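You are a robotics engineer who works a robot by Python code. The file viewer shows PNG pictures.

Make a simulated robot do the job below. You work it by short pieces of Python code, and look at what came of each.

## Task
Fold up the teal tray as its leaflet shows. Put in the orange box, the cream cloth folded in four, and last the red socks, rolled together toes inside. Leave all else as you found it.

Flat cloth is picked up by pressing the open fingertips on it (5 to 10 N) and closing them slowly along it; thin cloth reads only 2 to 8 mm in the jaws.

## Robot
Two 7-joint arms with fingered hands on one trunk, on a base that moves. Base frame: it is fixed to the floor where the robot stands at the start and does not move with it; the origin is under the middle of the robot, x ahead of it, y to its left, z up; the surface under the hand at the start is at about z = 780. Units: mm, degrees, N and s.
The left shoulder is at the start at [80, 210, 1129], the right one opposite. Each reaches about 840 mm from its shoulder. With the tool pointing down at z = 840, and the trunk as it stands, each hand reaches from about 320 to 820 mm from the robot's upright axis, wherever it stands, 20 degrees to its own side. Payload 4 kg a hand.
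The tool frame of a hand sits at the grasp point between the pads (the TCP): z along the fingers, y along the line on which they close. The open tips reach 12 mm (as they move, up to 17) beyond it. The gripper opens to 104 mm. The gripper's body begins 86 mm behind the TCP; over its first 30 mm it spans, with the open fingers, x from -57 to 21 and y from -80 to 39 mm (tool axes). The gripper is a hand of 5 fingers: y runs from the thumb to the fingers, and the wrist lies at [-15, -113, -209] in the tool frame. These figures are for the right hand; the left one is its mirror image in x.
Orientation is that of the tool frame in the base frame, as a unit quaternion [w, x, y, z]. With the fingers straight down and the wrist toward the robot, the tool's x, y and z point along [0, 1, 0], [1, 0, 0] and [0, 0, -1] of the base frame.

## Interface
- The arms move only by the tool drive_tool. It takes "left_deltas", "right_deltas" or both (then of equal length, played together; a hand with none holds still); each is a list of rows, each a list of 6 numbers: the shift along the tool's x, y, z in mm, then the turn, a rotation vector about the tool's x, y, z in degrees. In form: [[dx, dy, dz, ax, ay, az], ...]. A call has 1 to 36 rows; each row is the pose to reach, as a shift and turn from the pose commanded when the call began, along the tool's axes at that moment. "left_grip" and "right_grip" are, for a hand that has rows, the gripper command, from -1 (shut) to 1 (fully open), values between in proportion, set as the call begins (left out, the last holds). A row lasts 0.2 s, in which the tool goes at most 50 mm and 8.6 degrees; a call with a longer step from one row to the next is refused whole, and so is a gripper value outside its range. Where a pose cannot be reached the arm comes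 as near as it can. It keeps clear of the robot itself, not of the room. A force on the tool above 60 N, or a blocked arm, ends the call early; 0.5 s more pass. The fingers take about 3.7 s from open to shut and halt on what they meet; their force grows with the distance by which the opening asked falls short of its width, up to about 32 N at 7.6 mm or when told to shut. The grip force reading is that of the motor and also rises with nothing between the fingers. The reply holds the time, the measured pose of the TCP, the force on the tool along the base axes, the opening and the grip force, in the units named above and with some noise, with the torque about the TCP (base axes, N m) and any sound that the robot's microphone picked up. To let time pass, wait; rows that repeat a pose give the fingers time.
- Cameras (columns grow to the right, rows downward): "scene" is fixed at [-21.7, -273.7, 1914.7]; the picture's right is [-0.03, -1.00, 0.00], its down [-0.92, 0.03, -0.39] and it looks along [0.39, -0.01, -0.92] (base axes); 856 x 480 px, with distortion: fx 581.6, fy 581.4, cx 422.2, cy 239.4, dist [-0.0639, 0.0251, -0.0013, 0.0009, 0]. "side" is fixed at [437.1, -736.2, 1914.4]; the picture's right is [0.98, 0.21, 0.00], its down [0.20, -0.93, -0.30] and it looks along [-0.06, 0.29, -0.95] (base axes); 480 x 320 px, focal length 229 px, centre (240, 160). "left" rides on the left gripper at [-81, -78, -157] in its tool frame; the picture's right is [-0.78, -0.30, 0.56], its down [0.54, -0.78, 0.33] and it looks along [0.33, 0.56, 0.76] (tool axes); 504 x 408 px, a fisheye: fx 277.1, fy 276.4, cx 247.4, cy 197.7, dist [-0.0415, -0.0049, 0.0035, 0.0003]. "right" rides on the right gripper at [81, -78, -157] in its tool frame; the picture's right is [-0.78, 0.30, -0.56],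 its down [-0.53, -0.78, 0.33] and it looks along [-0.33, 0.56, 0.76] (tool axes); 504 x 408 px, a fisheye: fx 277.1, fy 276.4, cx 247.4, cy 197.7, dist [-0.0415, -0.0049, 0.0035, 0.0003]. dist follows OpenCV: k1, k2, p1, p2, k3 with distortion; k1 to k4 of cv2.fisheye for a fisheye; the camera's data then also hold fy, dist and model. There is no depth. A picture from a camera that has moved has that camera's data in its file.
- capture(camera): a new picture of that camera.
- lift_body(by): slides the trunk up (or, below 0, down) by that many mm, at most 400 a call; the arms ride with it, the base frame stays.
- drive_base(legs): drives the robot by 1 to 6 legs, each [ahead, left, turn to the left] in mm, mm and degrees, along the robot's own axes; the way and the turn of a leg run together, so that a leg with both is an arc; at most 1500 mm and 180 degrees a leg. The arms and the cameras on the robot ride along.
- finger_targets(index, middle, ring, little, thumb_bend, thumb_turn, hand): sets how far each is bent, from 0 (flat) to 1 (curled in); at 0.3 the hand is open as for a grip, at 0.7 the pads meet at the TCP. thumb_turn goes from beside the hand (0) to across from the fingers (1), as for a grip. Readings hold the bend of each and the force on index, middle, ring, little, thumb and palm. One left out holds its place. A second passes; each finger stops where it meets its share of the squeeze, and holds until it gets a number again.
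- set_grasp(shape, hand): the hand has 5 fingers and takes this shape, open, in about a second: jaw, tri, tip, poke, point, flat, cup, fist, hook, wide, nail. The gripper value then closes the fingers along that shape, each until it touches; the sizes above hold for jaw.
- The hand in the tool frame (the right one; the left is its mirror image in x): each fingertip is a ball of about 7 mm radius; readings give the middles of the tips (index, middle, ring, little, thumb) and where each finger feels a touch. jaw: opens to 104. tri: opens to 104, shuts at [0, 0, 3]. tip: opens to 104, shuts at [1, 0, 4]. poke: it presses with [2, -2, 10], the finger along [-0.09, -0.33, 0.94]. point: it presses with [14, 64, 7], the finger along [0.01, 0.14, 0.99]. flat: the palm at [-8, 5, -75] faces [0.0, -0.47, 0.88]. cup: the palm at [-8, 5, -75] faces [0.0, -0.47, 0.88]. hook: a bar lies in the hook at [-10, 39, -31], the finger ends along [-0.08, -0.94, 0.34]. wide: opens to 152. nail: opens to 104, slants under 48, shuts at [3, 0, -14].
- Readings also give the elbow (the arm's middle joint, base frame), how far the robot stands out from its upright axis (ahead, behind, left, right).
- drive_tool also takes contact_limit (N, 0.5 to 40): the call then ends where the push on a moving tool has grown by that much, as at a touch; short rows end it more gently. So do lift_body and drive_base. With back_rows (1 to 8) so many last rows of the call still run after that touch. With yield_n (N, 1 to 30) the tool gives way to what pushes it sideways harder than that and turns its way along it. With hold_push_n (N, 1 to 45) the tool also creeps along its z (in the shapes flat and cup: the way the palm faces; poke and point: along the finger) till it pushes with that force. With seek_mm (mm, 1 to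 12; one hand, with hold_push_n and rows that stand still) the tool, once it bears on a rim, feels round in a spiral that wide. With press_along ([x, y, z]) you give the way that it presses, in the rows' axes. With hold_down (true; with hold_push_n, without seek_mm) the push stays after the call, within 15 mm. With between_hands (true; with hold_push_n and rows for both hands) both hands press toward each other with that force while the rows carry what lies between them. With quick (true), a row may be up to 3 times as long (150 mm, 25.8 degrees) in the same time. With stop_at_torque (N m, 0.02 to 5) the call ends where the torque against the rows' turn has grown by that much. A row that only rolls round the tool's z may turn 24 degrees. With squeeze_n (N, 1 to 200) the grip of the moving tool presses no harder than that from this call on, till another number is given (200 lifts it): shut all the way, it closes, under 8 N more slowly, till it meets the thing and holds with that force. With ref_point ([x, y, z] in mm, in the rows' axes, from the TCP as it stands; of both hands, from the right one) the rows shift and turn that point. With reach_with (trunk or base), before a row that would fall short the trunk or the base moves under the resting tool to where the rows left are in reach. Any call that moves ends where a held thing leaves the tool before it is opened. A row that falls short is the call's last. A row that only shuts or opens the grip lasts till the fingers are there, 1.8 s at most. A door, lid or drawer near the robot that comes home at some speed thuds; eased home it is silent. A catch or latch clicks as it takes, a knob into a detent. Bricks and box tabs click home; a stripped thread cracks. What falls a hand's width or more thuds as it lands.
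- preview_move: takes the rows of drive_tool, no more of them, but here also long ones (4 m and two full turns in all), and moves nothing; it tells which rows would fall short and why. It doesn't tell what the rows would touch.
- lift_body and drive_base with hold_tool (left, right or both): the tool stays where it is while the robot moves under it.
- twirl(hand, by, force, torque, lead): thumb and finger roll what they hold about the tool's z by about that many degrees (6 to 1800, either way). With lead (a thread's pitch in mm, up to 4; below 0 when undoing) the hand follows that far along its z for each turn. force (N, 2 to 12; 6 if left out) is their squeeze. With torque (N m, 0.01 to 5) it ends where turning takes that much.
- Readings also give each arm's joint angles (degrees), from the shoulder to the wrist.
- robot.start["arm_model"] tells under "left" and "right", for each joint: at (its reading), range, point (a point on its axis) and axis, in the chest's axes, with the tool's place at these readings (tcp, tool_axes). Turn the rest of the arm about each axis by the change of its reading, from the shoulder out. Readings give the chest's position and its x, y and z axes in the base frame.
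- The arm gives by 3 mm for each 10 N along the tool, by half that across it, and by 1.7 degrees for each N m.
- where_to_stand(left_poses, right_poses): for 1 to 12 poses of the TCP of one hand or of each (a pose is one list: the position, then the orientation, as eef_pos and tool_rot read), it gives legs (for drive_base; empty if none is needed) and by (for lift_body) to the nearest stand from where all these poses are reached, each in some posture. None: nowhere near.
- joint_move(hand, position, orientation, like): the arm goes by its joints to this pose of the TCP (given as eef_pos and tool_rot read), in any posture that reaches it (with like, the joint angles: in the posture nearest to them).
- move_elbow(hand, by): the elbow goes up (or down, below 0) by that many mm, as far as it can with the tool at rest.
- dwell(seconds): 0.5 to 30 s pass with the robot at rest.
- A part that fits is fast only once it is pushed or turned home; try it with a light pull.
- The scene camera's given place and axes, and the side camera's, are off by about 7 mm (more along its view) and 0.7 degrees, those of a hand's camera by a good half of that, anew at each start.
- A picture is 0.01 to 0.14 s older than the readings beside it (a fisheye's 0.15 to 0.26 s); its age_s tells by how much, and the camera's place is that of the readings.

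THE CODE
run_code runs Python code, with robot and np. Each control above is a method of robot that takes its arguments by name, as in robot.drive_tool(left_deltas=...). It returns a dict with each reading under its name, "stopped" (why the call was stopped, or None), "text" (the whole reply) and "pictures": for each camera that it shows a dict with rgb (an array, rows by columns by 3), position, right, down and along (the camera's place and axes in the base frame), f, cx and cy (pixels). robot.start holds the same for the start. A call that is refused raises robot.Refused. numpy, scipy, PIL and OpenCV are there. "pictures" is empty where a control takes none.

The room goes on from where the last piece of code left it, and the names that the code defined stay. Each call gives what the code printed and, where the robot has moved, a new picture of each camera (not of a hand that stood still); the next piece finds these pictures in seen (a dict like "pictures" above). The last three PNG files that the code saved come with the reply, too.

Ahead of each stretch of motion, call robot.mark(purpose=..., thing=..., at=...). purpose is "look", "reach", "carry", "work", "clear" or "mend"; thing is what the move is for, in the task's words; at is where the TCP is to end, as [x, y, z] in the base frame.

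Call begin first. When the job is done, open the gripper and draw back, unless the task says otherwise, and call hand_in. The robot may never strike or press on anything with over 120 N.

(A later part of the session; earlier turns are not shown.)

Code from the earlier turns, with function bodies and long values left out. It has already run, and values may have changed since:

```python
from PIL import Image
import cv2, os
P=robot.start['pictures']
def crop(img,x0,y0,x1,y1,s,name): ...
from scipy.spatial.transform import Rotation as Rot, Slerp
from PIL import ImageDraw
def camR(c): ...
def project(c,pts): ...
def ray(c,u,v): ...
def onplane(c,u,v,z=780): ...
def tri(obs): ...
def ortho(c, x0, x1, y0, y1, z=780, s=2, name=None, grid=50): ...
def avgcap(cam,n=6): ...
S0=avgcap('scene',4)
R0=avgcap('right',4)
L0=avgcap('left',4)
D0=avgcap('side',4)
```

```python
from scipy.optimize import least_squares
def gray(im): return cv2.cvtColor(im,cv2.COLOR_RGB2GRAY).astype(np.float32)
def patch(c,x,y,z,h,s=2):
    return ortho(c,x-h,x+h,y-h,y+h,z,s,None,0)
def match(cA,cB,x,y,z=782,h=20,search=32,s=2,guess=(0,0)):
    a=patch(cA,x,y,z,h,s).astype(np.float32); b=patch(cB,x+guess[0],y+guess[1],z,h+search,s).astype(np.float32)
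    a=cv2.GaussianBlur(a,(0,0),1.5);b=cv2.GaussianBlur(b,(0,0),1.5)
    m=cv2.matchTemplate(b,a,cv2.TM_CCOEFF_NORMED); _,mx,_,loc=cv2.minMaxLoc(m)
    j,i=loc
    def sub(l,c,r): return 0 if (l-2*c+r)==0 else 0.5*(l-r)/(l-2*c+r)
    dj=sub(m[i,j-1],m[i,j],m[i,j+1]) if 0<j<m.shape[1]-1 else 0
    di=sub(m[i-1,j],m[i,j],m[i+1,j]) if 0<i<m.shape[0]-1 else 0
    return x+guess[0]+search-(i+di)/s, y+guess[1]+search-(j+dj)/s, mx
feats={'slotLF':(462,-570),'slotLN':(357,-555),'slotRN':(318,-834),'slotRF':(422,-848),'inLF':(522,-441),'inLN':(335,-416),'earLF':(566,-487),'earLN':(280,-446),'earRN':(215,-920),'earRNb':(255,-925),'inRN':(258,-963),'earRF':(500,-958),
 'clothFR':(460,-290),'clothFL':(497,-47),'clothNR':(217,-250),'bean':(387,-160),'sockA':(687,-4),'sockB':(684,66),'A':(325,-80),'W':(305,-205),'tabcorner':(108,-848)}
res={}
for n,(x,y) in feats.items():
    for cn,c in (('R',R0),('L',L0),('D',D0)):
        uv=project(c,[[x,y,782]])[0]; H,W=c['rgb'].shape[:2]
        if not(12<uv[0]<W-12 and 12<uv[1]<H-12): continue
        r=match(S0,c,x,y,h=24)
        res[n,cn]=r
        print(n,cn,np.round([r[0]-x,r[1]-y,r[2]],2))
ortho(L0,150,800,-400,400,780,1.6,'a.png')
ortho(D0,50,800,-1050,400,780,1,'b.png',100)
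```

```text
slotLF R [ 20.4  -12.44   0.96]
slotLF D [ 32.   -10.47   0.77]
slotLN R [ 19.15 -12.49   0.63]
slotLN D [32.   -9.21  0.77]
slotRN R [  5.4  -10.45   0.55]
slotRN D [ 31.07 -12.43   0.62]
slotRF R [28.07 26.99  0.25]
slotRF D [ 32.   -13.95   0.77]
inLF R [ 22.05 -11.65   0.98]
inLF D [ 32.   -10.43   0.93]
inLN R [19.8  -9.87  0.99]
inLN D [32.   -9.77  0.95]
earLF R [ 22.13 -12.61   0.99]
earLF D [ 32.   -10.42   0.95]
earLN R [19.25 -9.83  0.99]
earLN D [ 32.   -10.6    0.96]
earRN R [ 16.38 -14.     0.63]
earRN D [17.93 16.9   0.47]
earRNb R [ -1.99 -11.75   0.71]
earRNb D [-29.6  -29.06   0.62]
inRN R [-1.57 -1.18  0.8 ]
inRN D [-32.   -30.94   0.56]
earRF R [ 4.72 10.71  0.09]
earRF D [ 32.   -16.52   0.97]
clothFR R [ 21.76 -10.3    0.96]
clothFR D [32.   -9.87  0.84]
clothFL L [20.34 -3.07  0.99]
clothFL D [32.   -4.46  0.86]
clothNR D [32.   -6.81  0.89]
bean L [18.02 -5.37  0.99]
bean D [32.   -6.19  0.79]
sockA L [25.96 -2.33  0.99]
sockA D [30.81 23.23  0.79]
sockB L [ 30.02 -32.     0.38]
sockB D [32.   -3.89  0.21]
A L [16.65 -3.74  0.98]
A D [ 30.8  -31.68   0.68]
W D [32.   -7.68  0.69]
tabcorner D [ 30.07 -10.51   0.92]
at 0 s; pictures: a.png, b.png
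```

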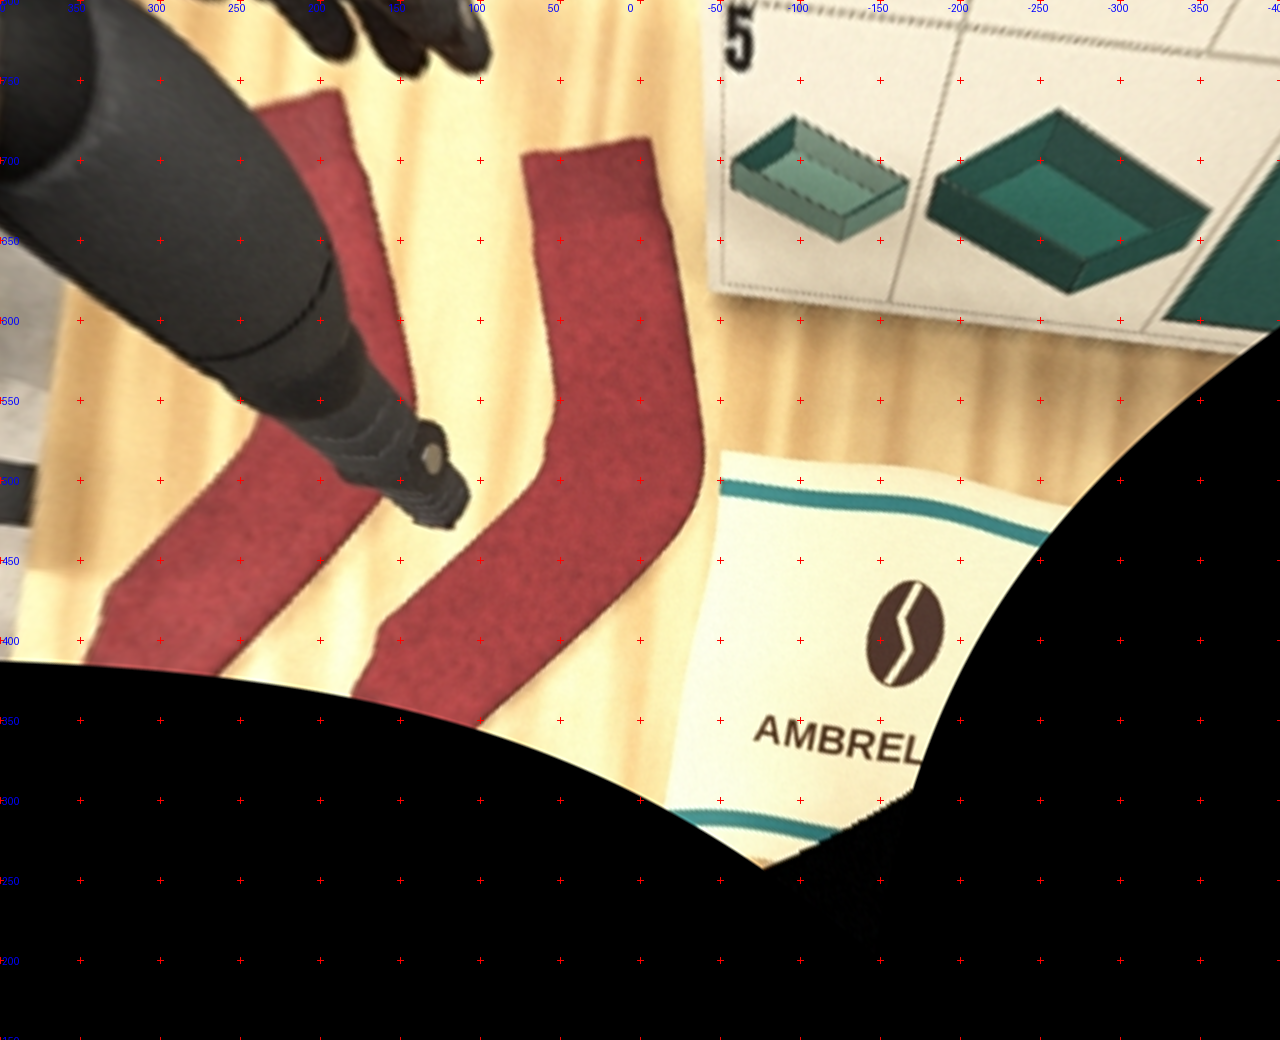

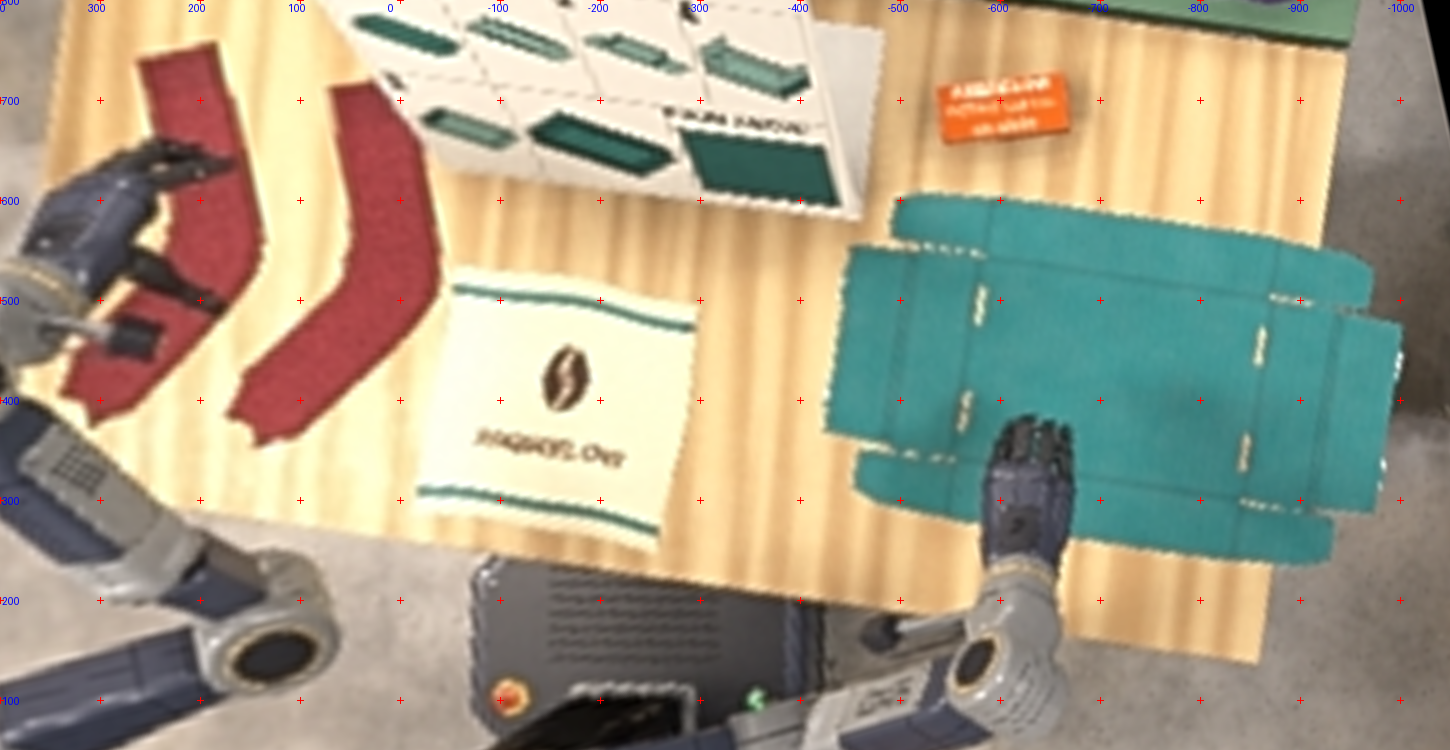

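```python
obs=[]
good={'R':['slotLF','inLF','inLN','earLF','earLN','clothFR'],'L':['clothFL','bean','A','sockA'],'D':['slotLF','slotLN','slotRN','slotRF','inLF','inLN','earLF','earLN','earRF','clothFR','clothFL','clothNR','bean','tabcorner']}
cams={'S':S0,'R':R0,'L':L0,'D':D0}
gs={'R':(20,-11),'L':(20,-4),'D':(34,-10)}
names=sorted(set(sum(good.values(),[])))
for n in names:
    obs.append(('S',n,project(S0,[[*feats[n],782]])[0]))
for cn,l in good.items():
    for n in l:
        r=match(S0,cams[cn],*feats[n],h=24,search=10,guess=gs[cn])
        print(cn,n,np.round([r[0]-feats[n][0],r[1]-feats[n][1],r[2]],2))
        obs.append((cn,n,project(cams[cn],[[r[0],r[1],782]])[0]))
def pert(c,p):
    c=dict(c); R=camR(c); dR=Rot.from_rotvec(np.radians(p[3:6])).as_matrix()
    c['position']=np.array(c['position'])+R.T@p[:3]; R2=dR@R
    c['right'],c['down'],c['along']=R2; return c
order=['S','D','R','L']; sig={'S':[5,5,8,.5,.5,.5],'D':[5,5,8,.5,.5,.5],'R':[2.5,2.5,3,.25,.25,.25],'L':[2.5,2.5,3,.25,.25,.25]}
def f(p):
    r=[];cs={k:pert(cams[k],p[6*i:6*i+6]) for i,k in enumerate(order)}
    for i,k in enumerate(order): r+=list(p[6*i:6*i+6]/np.array(sig[k]))
    z=p[24]; r.append((z-782)/4)
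    for cn,n,uv in obs:
        j=names.index(n); r+=list((project(cs[cn],[[p[25+2*j],p[26+2*j],z]])[0]-uv)/0.35)
    return np.array(r)
p0=np.r_[np.zeros(24),782,np.array([feats[n] for n in names]).ravel()]
sol=least_squares(f,p0,loss='soft_l1'); p=sol.x
CAL={'scene':p[0:6],'side':p[6:12],'right':p[12:18],'left':p[18:24]}
print({k:np.round(v,2) for k,v in CAL.items()},p[24],np.std(sol.fun))
def cal(c,name): return pert(c,CAL[name])
ortho(cal(S0,'scene'),180,640,-1020,-400,782,2.2,'a.png')
```

```text
R slotLF [ 20.4  -12.44   0.96]
R inLF [ 22.05 -11.65   0.98]
R inLN [19.8  -9.87  0.99]
R earLF [ 22.13 -12.61   0.99]
R earLN [19.25 -9.83  0.99]
R clothFR [ 21.76 -10.3    0.96]
L clothFL [20.34 -3.07  0.99]
L bean [18.02 -5.37  0.99]
L A [16.65 -3.74  0.98]
L sockA [25.96 -2.33  0.99]
D slotLF [ 33.87 -10.71   0.78]
D slotLN [32.84 -9.4   0.77]
D slotRN [ 31.07 -12.43   0.62]
D slotRF [ 32.59 -14.     0.77]
D inLF [ 33.57 -10.38   0.94]
D inLN [35.38 -9.74  0.97]
D earLF [ 35.06 -11.44   0.97]
D earLN [ 33.6  -10.07   0.97]
D earRF [ 32.52 -16.41   0.97]
D clothFR [34.58 -8.26  0.94]
D clothFL [36.24 -4.74  0.93]
D clothNR [32.59 -6.33  0.9 ]
D bean [35.09 -6.96  0.83]
D tabcorner [ 30.07 -10.51   0.92]
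{'scene': array([ 1.66, -4.08, -5.14, -0.69, -0.22, -0.09]), 'side': array([-1.88, -2.25, -1.73, -0.09,  0.59, -0.05]), 'right': array([-0.79, -0.03, -1.77, -0.12,  0.09,  0.11]), 'left': array([ 1.57, -0.56,  2.46, -0.04, -0.06,  0.01])} 782.4051907097858 0.35634183884453613
at 0 s; pictures: a.png
```

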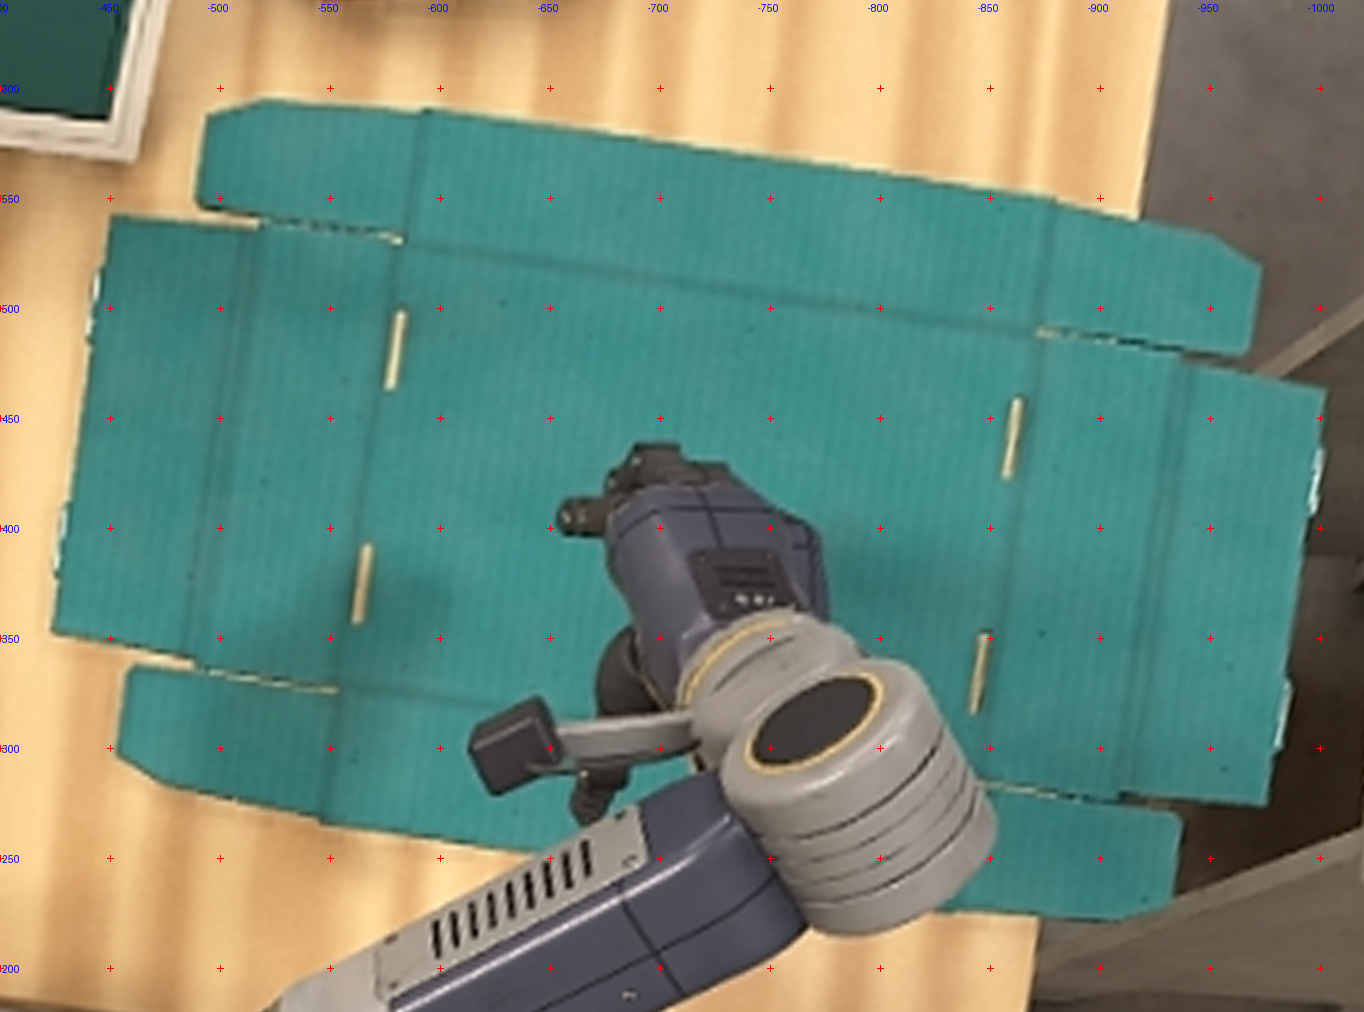

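```python
TC=np.array([407.8,-712.8,780.]); TA=-8.1
def Rz(d): return Rot.from_euler('z',d,degrees=True).as_matrix()
def W(p): return TC+np.array(p,float)@Rz(TA).T
def T(p): return (np.array(p,float)-TC)@Rz(TA)
def toT(c):
    c=dict(c); c['position']=T(c['position'])
    for k in('right','down','along'): c[k]=np.array(c[k])@Rz(TA)
    return c
ortho(toT(cal(S0,'scene')),-200,200,-310,310,2,2.3,'a.png',20)
ortho(toT(cal(R0,'right')),-200,200,0,310,2,3.2,'b.png',20)
Sc=cal(S0,'scene');Dc=cal(D0,'side')
print('leg foot',onplane(Sc,585,429,0),onplane(Sc,597,429,0),onplane(Sc,585,418,0))
for uv in [(756,200),(821,201),(783,337),(850,339)]:
    print([np.round(T(onplane(Sc,*uv,z))) for z in (500,600,700,800)])
print('table corner',T(onplane(Sc,718,401,780)))
crop(R0['rgb'],250,150,504,408,4,'c.png')
```

```text
leg foot [ 148.23078368 -805.34478326    0.        ] [ 146.67105654 -843.9198968     0.        ] [ 182.28398189 -809.90597139    0.        ]
[array([ 361., -479., -280.]), array([ 301., -420., -180.]), array([ 242., -360.,  -80.]), array([ 182., -300.,   20.])]
[array([ 379., -668., -280.]), array([ 319., -595., -180.]), array([ 258., -521.,  -80.]), array([ 197., -448.,   20.])]
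[array([ -31., -503., -280.]), array([ -63., -441., -180.]), array([ -95., -380.,  -80.]), array([-127., -318.,   20.])]
[array([ -19., -678., -280.]), array([ -51., -604., -180.]), array([ -84., -530.,  -80.]), array([-117., -456.,   20.])]
table corner [-263.46008324 -184.46508851    0.        ]
at 0 s; pictures: a.png, b.png, c.png
```

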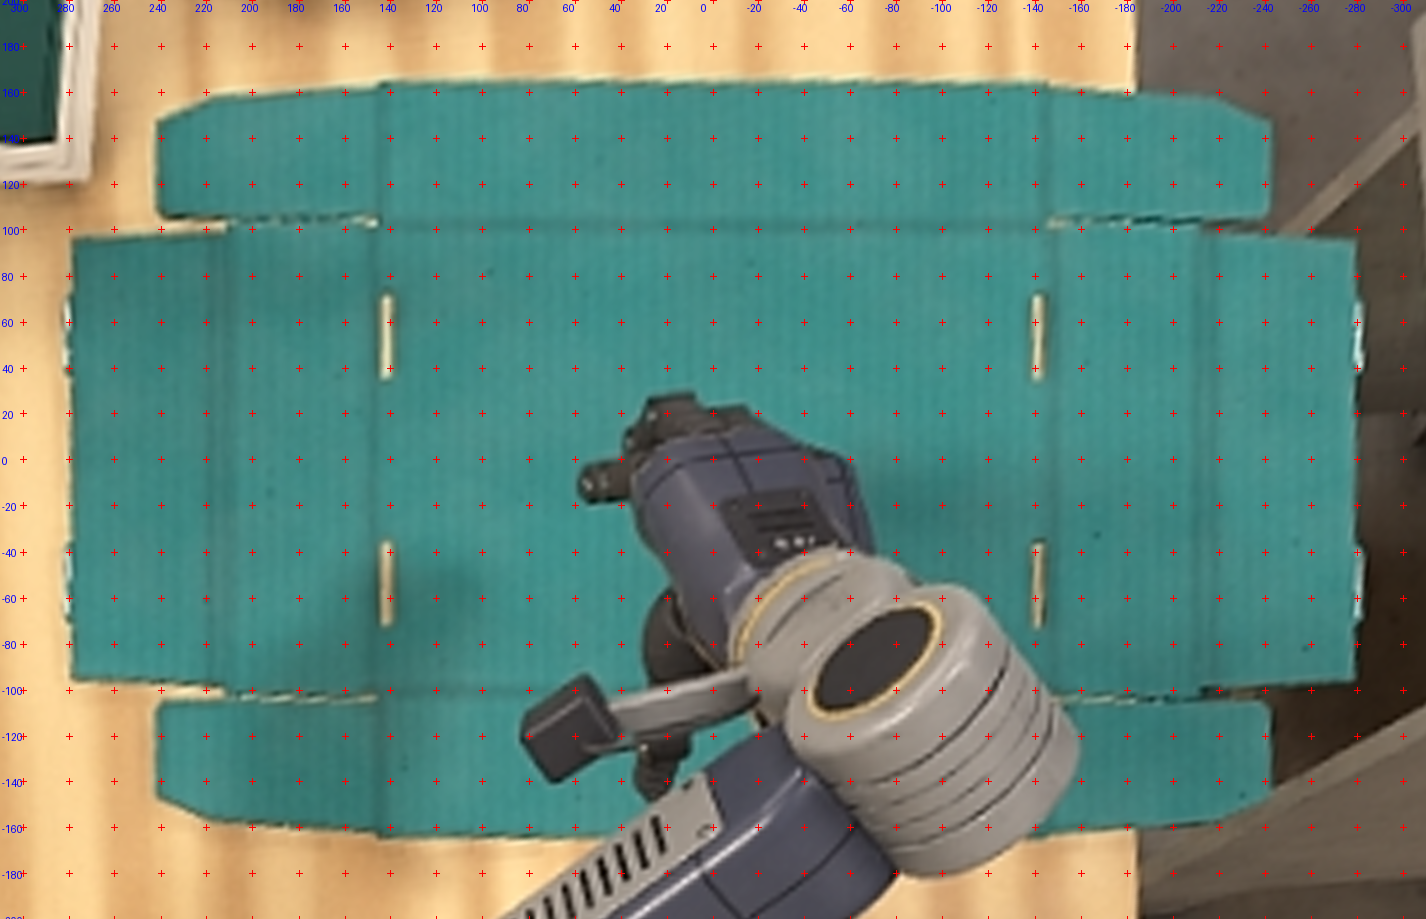

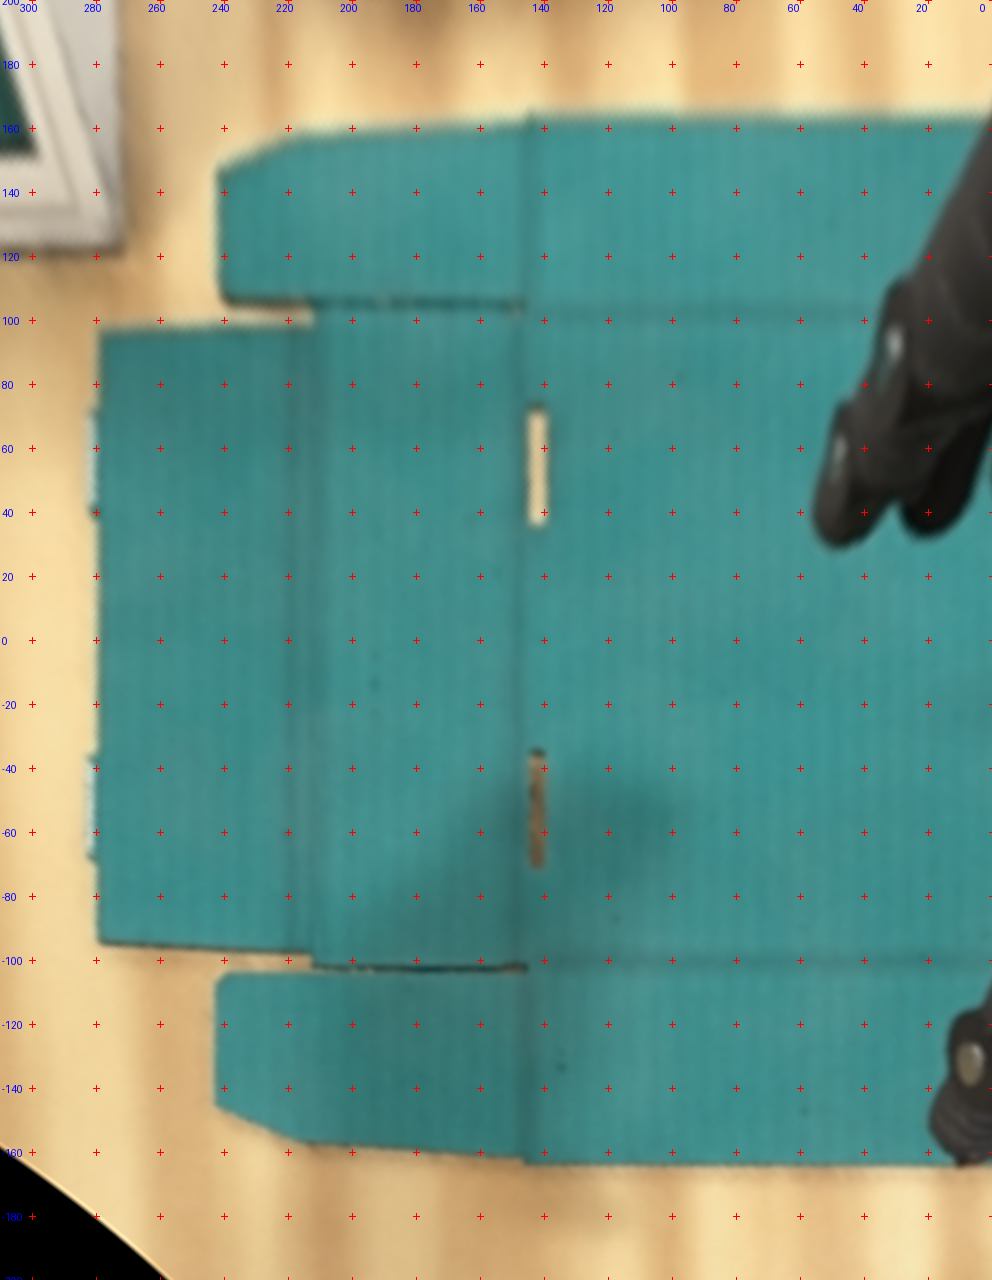

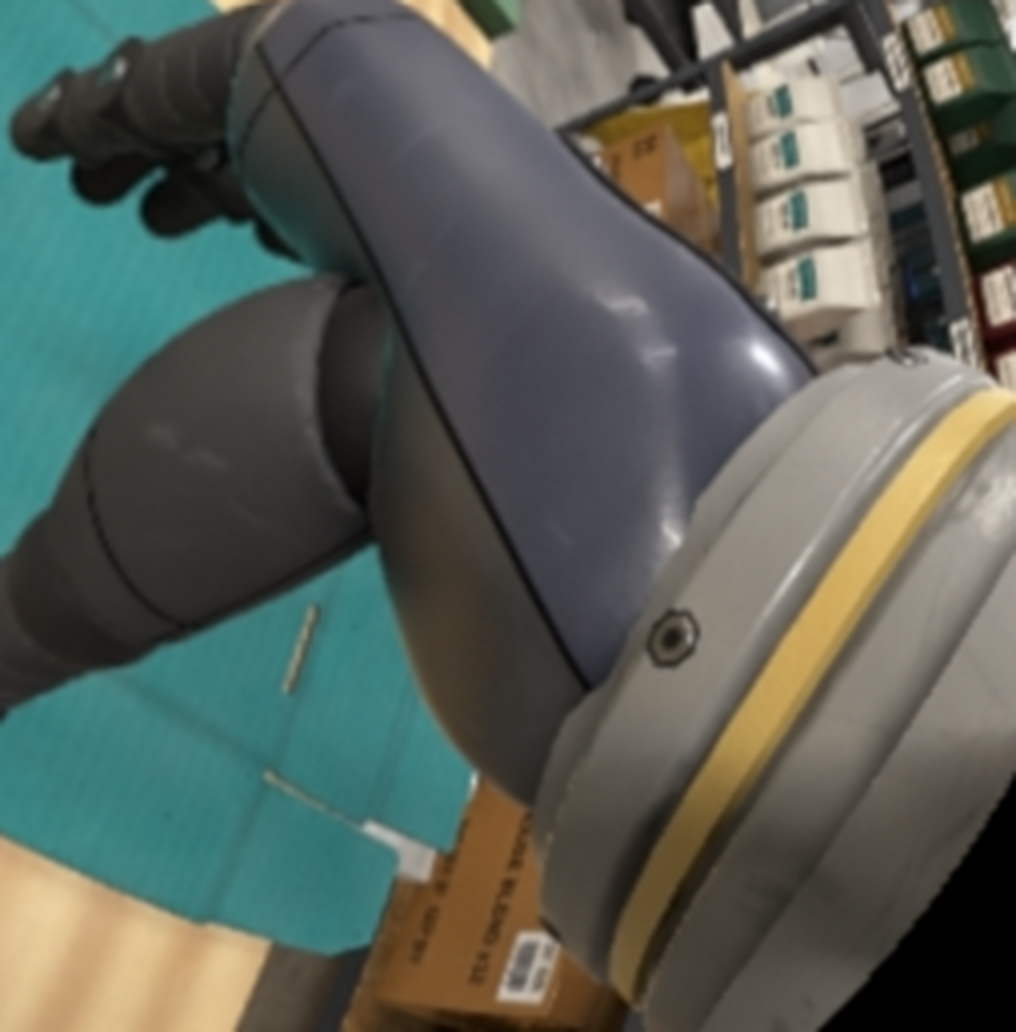

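```python
AM=robot.start['arm_model']
def fk(side,q):
    m=AM[side]; R=np.eye(3); t=np.zeros(3); pts=[];axs=[]
    for i in range(7):
        p=np.array(m['point'][i]);a=np.array(m['axis'][i]);a=a/np.linalg.norm(a)
        pts.append(R@p+t);axs.append(R@a)
        Ri=Rot.from_rotvec(a*np.radians(q[i]-m['at'][i])).as_matrix()
        t=R@(p-Ri@p)+t; R=R@Ri
    return R@np.array(m['tcp'])+t, R@np.array(m['tool_axes']).T, np.array(pts)
def ik(side,p,Rm,q0,w=0.02):
    rg=np.array(AM[side]['range'])
    def f(q):
        a,b,_=fk(side,q)
        return np.r_[a-p,np.degrees(Rot.from_matrix(b@Rm.T).as_rotvec())*3,w*(q-q0),0.3*np.maximum(0,np.abs(q-rg.mean(1))-(rg[:,1]-rg[:,0])/2+12)]
    s=least_squares(f,np.clip(q0,rg[:,0]+1,rg[:,1]-1),bounds=(rg[:,0],rg[:,1]))
    return s.x,np.linalg.norm(s.fun[:6]),np.min(np.minimum(s.x-rg[:,0],rg[:,1]-s.x))
R0T=np.array([[0,1,0],[1,0,0],[0,0,-1.]]).T
def ori(yaw=0,pitch=0,roll=0):
    # pitch>0: fingers point more forward (tool +y side) ; roll about the hand's forward axis
    return Rz(yaw)@Rot.from_euler('y',-pitch,degrees=True).as_matrix()@Rot.from_euler('x',roll,degrees=True).as_matrix()@R0T
qR=np.array(robot.start['right_joint angles']);qL=np.array(robot.start['left_joint angles'])
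for a0,l0,dz in [(-560,-20,0),(-560,-20,100),(-600,-20,60)]:
    print('stand',a0,l0,dz)
    for side,p,o in [('left',(0,0,12),ori(-60)),('left',(0,-75,12),ori(-60)),('left',(0,0,12),ori(-90)),('left',(0,147,30),ori(-90)),('left',(0,380,20),ori(-90)),('left',(0,250,130),ori(-90)),
                 ('right',(130,-210,-10),ori(0)),('right',(-266,-210,10),ori(0)),('right',(-150,-210,0),ori(0,10)),('right',(0,-147,30),ori(90)),('right',(0,-380,10),ori(90)),('right',(0,-250,130),ori(90)),('right',(-100,40,30),ori(0)),('right',(0,0,12),ori(60))]:
        pc=np.array([p[0]-a0,p[1]-l0,780+p[2]-1129-dz])
        q,e,mg=ik(side,pc,o,qR if side=='right' else qR*np.array([1,1,-1,1,-1,1,-1]))
        print(side,p,np.round(q),round(e,1),round(mg),np.round(fk(side,q)[2][3]))
print(onplane(Dc,60,140,0),onplane(Dc,137,66,0),onplane(Dc,0,215,0),onplane(Dc,52,150,0),onplane(Dc,215,303,0))
```

```text
stand -560 -20 0
left (0, 0, 12) [-55. 105. 147.  84.   9.  -9. 172.] 111.0 0 [231. -29.  94.]
left (0, -75, 12) [-43.  98. 136.  65. 106.  50.  82.] 0.0 11 [284.   0.  56.]
left (0, 0, 12) [-35. 103. 147.  91. -50. -60. 172.] 111.5 0 [310.  40.  83.]
left (0, 147, 30) [-13. 107. 147.  91. -72. -65. 172.] 99.1 0 [349. 138. 106.]
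left (0, 380, 20) [ 14. 100. 139.  69. -90. -76. 172.] 100.7 0 [366. 270.  66.]
left (0, 250, 130) [  0. 120. 143.  91. -90. -73. 172.] 112.6 0 [328. 202. 166.]
right (130, -210, -10) [ 16.  51. -37.  52.  19. -60.  15.] 0.0 50 [ 290. -280. -200.]
right (-266, -210, 10) [ 54. -43. -33. 140.  -2. -71. -35.] 0.1 7 [ -57.  -38. -208.]
right (-150, -210, 0) [ 59. -23. -47. 124.  -1. -63. -21.] 0.0 23 [   0. -105. -271.]
right (0, -147, 30) [ 21.  54. -38.  56.  67. -93. -75.] 0.0 22 [ 292. -303. -188.]
right (0, -380, 10) [  34.   66.  -29.   24.   61. -102. -110.] 0.0 13 [ 294. -366. -136.]
right (0, -250, 130) [  34.   69.  -45.   54.   82. -103.  -76.] 0.0 12 [ 297. -373. -122.]
right (-100, 40, 30) [ -6.  37. -53.  93.  -2. -96.  58.] 0.0 19 [ 251. -206. -245.]
right (0, 0, 12) [  9.  47. -44.  69.  48. -70. -27.] 0.0 45 [ 282. -253. -215.]
stand -560 -20 100
left (0, 0, 12) [-53.  86. 147.  68.  16.  -9. 172.] 107.7 0 [252. -33.  -5.]
left (0, -75, 12) [-40.  82. 136.  53. 116.  46.  78.] 0.1 11 [296.   8. -27.]
left (0, 0, 12) [-34.  86. 147.  77. -43. -59. 172.] 106.1 0 [322.  36.  -5.]
left (0, 147, 30) [-13.  91. 147.  78. -64. -64. 172.] 91.3 0 [367. 134.  22.]
left (0, 380, 20) [ 18.  88. 147.  60. -88. -66. 172.] 95.9 0 [367. 295.   7.]
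left (0, 250, 130) [  1. 107. 147.  84. -84. -68. 172.] 96.5 0 [360. 208. 103.]
right (130, -210, -10) [ 11.  48. -35.  36.  18. -43.  13.] 0.0 34 [ 283. -261. -212.]
right (-266, -210, 10) [ 63. -48. -25. 123.  12. -53. -56.] 0.0 18 [ -35.   -0. -185.]
right (-150, -210, 0) [ 67. -32. -41. 108.  10. -44. -43.] 0.0 34 [   1.  -57. -248.]
right (0, -147, 30) [ 18.  48. -37.  44.  64. -83. -86.] 0.0 32 [ 278. -286. -210.]
right (0, -380, 10) [  28.   67.  -22.    2.   54.  -87. -125.] 5.7 0 [ 310. -342. -135.]
right (0, -250, 130) [  30.   57.  -35.   50.   67. -100.  -87.] 0.0 15 [ 282. -338. -178.]
right (-100, 40, 30) [ -4.  28. -57.  83.  -9. -80.  62.] 0.0 35 [ 210. -216. -269.]
right (0, 0, 12) [  6.  40. -44.  57.  48. -57. -37.] 0.0 55 [ 259. -242. -237.]
stand -600 -20 60
left (0, 0, 12) [-48.  91. 147.  65.  13.  -4. 172.] 110.7 0 [268. -19.  22.]
left (0, -75, 12) [-35.  85. 136.  45. 104.  47.  88.] 0.0 11 [315.  27. -10.]
left (0, 0, 12) [-32.  91. 147.  76. -44. -56. 172.] 117.8 0 [325.  42.  22.]
left (0, 147, 30) [-13.  96. 147.  78. -65. -62. 172.] 106.1 0 [365. 136.  47.]
left (0, 380, 20) [ 17.  92. 147.  60. -87. -65. 172.] 110.7 0 [368. 288.  29.]
left (0, 250, 130) [  1. 111. 147.  82. -83. -67. 172.] 114.4 0 [353. 206. 122.]
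right (130, -210, -10) [  7.  58. -36.  24.  24. -42.  10.] 0.0 22 [ 322. -251. -169.]
right (-266, -210, 10) [ 58. -37. -35. 126.  -0. -62. -35.] 0.0 21 [ -33.  -49. -229.]
right (-150, -210, 0) [ 64. -18. -52. 109.   0. -53. -20.] 0.0 38 [  19. -121. -281.]
right (0, -147, 30) [ 12.  58. -32.  33.  64. -85. -89.] 0.0 30 [ 316. -271. -172.]
right (0, -380, 10) [  27.   71.  -22.    2.   54.  -87. -121.] 17.3 0 [ 323. -339. -113.]
right (0, -250, 130) [  23.   67.  -30.   36.   66. -100.  -89.] 0.0 15 [ 322. -323. -132.]
right (-100, 40, 30) [ -6.  36. -52.  80.  -3. -82.  57.] 0.0 33 [ 244. -207. -250.]
right (0, 0, 12) [  2.  49. -40.  49.  51. -60. -39.] 0.0 47 [ 293. -230. -208.]
[-1359.40305002  -303.27483691     0.        ] [-9.50605415e+02  6.13941301e+02  2.27373675e-13] [-1.54897259e+03 -1.02681145e+03  2.27373675e-13] [-1.38694613e+03 -4.08399465e+02  2.27373675e-13] [  341.83499868 -1260.6695376      0.        ]
at 0 s; pictures: none, as the robot has not moved
```

```python
LAST=dict(robot.start)
def show(r,sides=('left','right'),full=False):
    global LAST
    LAST=r
    print('t',r['t'],'stopped:',r['stopped'])
    for s in sides:
        R=Rq(r[s+'_tool_rot'])
        print(s,'T',np.round(T(r[s+'_eef_pos']),1),'F',np.round(np.array(r[s+'_ft_force'])@Rz(TA),1),'gap',r[s+'_finger_gap'],'gf',r[s+'_grip_force'],'ff',r[s+'_finger forces'],'q',np.round(r[s+'_joint angles']))
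    extra=[l for l in r['text'].split('\n') if not l.startswith(('left_','right_','t:','trunk travel','robot x','stands out','chest '))]
    if extra: print('\n'.join(extra))
    if full: print(r['text'])
def Rq(q): return Rot.from_quat([q[1],q[2],q[3],q[0]]).as_matrix()
def leg_to(x,y,h):
    x0,y0,h0=LAST['robot x, y, heading']; th=h-h0
    d=np.array([x-x0,y-y0,0])@Rz(h0+th/2)
    k=1 if abs(th)<1e-3 else np.radians(th/2)/np.sin(np.radians(th/2))
    return [float(d[0]*k),float(d[1]*k),float(th)]
tgt=W((-560,-20,0))
robot.mark(purpose='reach',thing='teal tray',at=W((0,0,220)).round().tolist())
r=robot.drive_base(legs=[leg_to(tgt[0],tgt[1],TA)])
show(r,full=True)
```

```text
t 4.6 stopped: None
left T [-32.2 -26.1 222.9] F [0.3 0.2 1.8] gap 103.6 gf 0.1 ff [0.1, 0.0, 0.0, 0.1, 0.0, 0.0] q [-58.  66.  41.  92. -52. -98.  -6.]
right T [-250.5 -661.6  112. ] F [-0.9  1.3  0.5] gap 103.6 gf 0.1 ff [0.1, 0.0, 0.1, 0.0, 0.1, 0.0] q [  89.   51.  -22.   76.   53. -102.  -50.]
t: 4.6
left_eef_pos: [372.2, -734.1, 1002.9]
left_tool_rot: [-0.002, 0.755, 0.656, 0.0]
left_ft_force: [0.3, 0.2, 1.8]
left_wrist_torque: [0.05, 0.17, -0.02]
left_finger_gap: 103.6
left_grip_force: 0.1
left_shape: jaw
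left_bend: [0.3, 0.3, 0.3, 0.3, 0.3, 0.97]
left_finger forces: [0.1, 0.0, 0.0, 0.1, 0.0, 0.0]
left_fingertips: [[-6.5, 57.9, 2.9], [11.1, 59.3, 4.9], [27.4, 59.9, 0.2], [42.5, 56.9, -18.8], [0.4, -58.9, 1.9]]
left_joint angles: [-58.5, 66.3, 40.9, 91.8, -52.3, -98.1, -6.2]
left_elbow: [56.0, -720.0, 995.0]
right_eef_pos: [66.6, -1332.5, 892.0]
right_tool_rot: [-0.002, 0.755, 0.655, 0.001]
right_ft_force: [-0.7, 1.4, 0.5]
right_wrist_torque: [-0.09, 0.03, 0.02]
right_finger_gap: 103.6
right_grip_force: 0.1
right_shape: jaw
right_bend: [0.3, 0.3, 0.3, 0.3, 0.3, 0.97]
right_finger forces: [0.1, 0.0, 0.1, 0.0, 0.1, 0.0]
right_fingertips: [[6.5, 57.5, 3.5], [-10.7, 58.8, 3.7], [-27.9, 58.9, 0.3], [-43.5, 56.9, -19.7], [-0.9, -59.3, 2.3]]
right_joint angles: [88.8, 50.7, -21.6, 75.9, 53.3, -102.1, -50.2]
right_elbow: [-132.0, -1102.0, 925.0]
trunk travel left (down, up): [-504.0, 336.0]
robot x, y, heading: [-149.4, -664.8, -8.0]
stands out: [600.0, 270.0, 300.0, 700.0]
chest position: [-146.2, -667.9, 1128.9]
chest axes: [[0.9902, -0.1399, -0.0018], [0.1399, 0.9902, 0.0026], [0.0014, -0.0028, 1.0]]
at 5 s; pictures: scene, right, left, side
```

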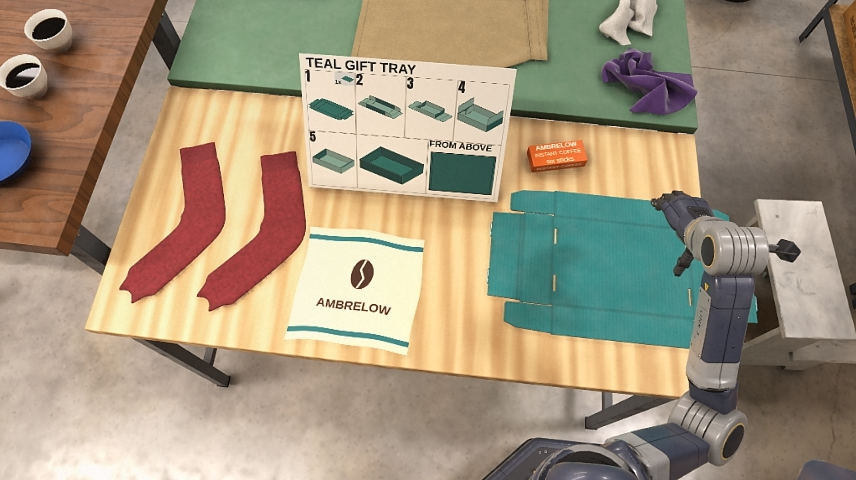

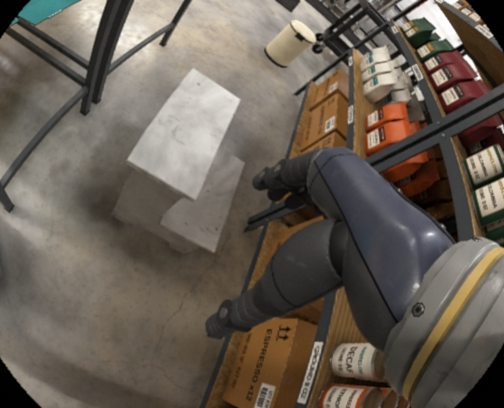

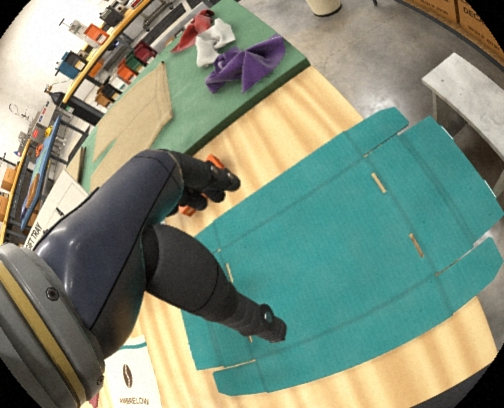

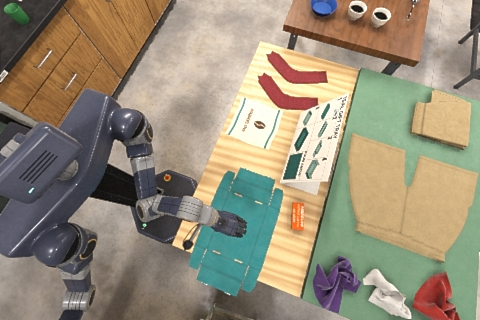

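```python
S1=avgcap('scene',6); L1=avgcap('left',6); R1=avgcap('right',3); D1=avgcap('side',4)
ortho(toT(cal(L1,'left')),-280,260,-310,310,2,2.2,'a.png',20)
ortho(toT(cal(S1,'scene')),-290,340,200,1120,2,1.6,'b.png',50)
# shelf and stool
Rc=cal(R1,'right')
print('stool',tri([(Rc,194,69),(Sc,756,200)]),tri([(Rc,127,162),(Sc,783,337)]))
print('shelf foot',T(onplane(Rc,205,400,0)),T(onplane(Rc,247,230,0)),T(onplane(Rc,305,88,0)))
```

```text
stool (array([  705.42492151, -1248.59898967,   489.88580673]), [3.3298081645750695, 3.3298081645749327]) (array([  310.34892287, -1218.62168183,   481.48949833]), [0.05926905350600458, 0.05926905350574107])
shelf foot [ -537.48516198 -1184.79291987  -780.        ] [  277.97891572 -1091.75650192  -780.        ] [ 1699.32227411 -1159.16813053  -780.        ]
at 5 s; pictures: a.png, b.png
```

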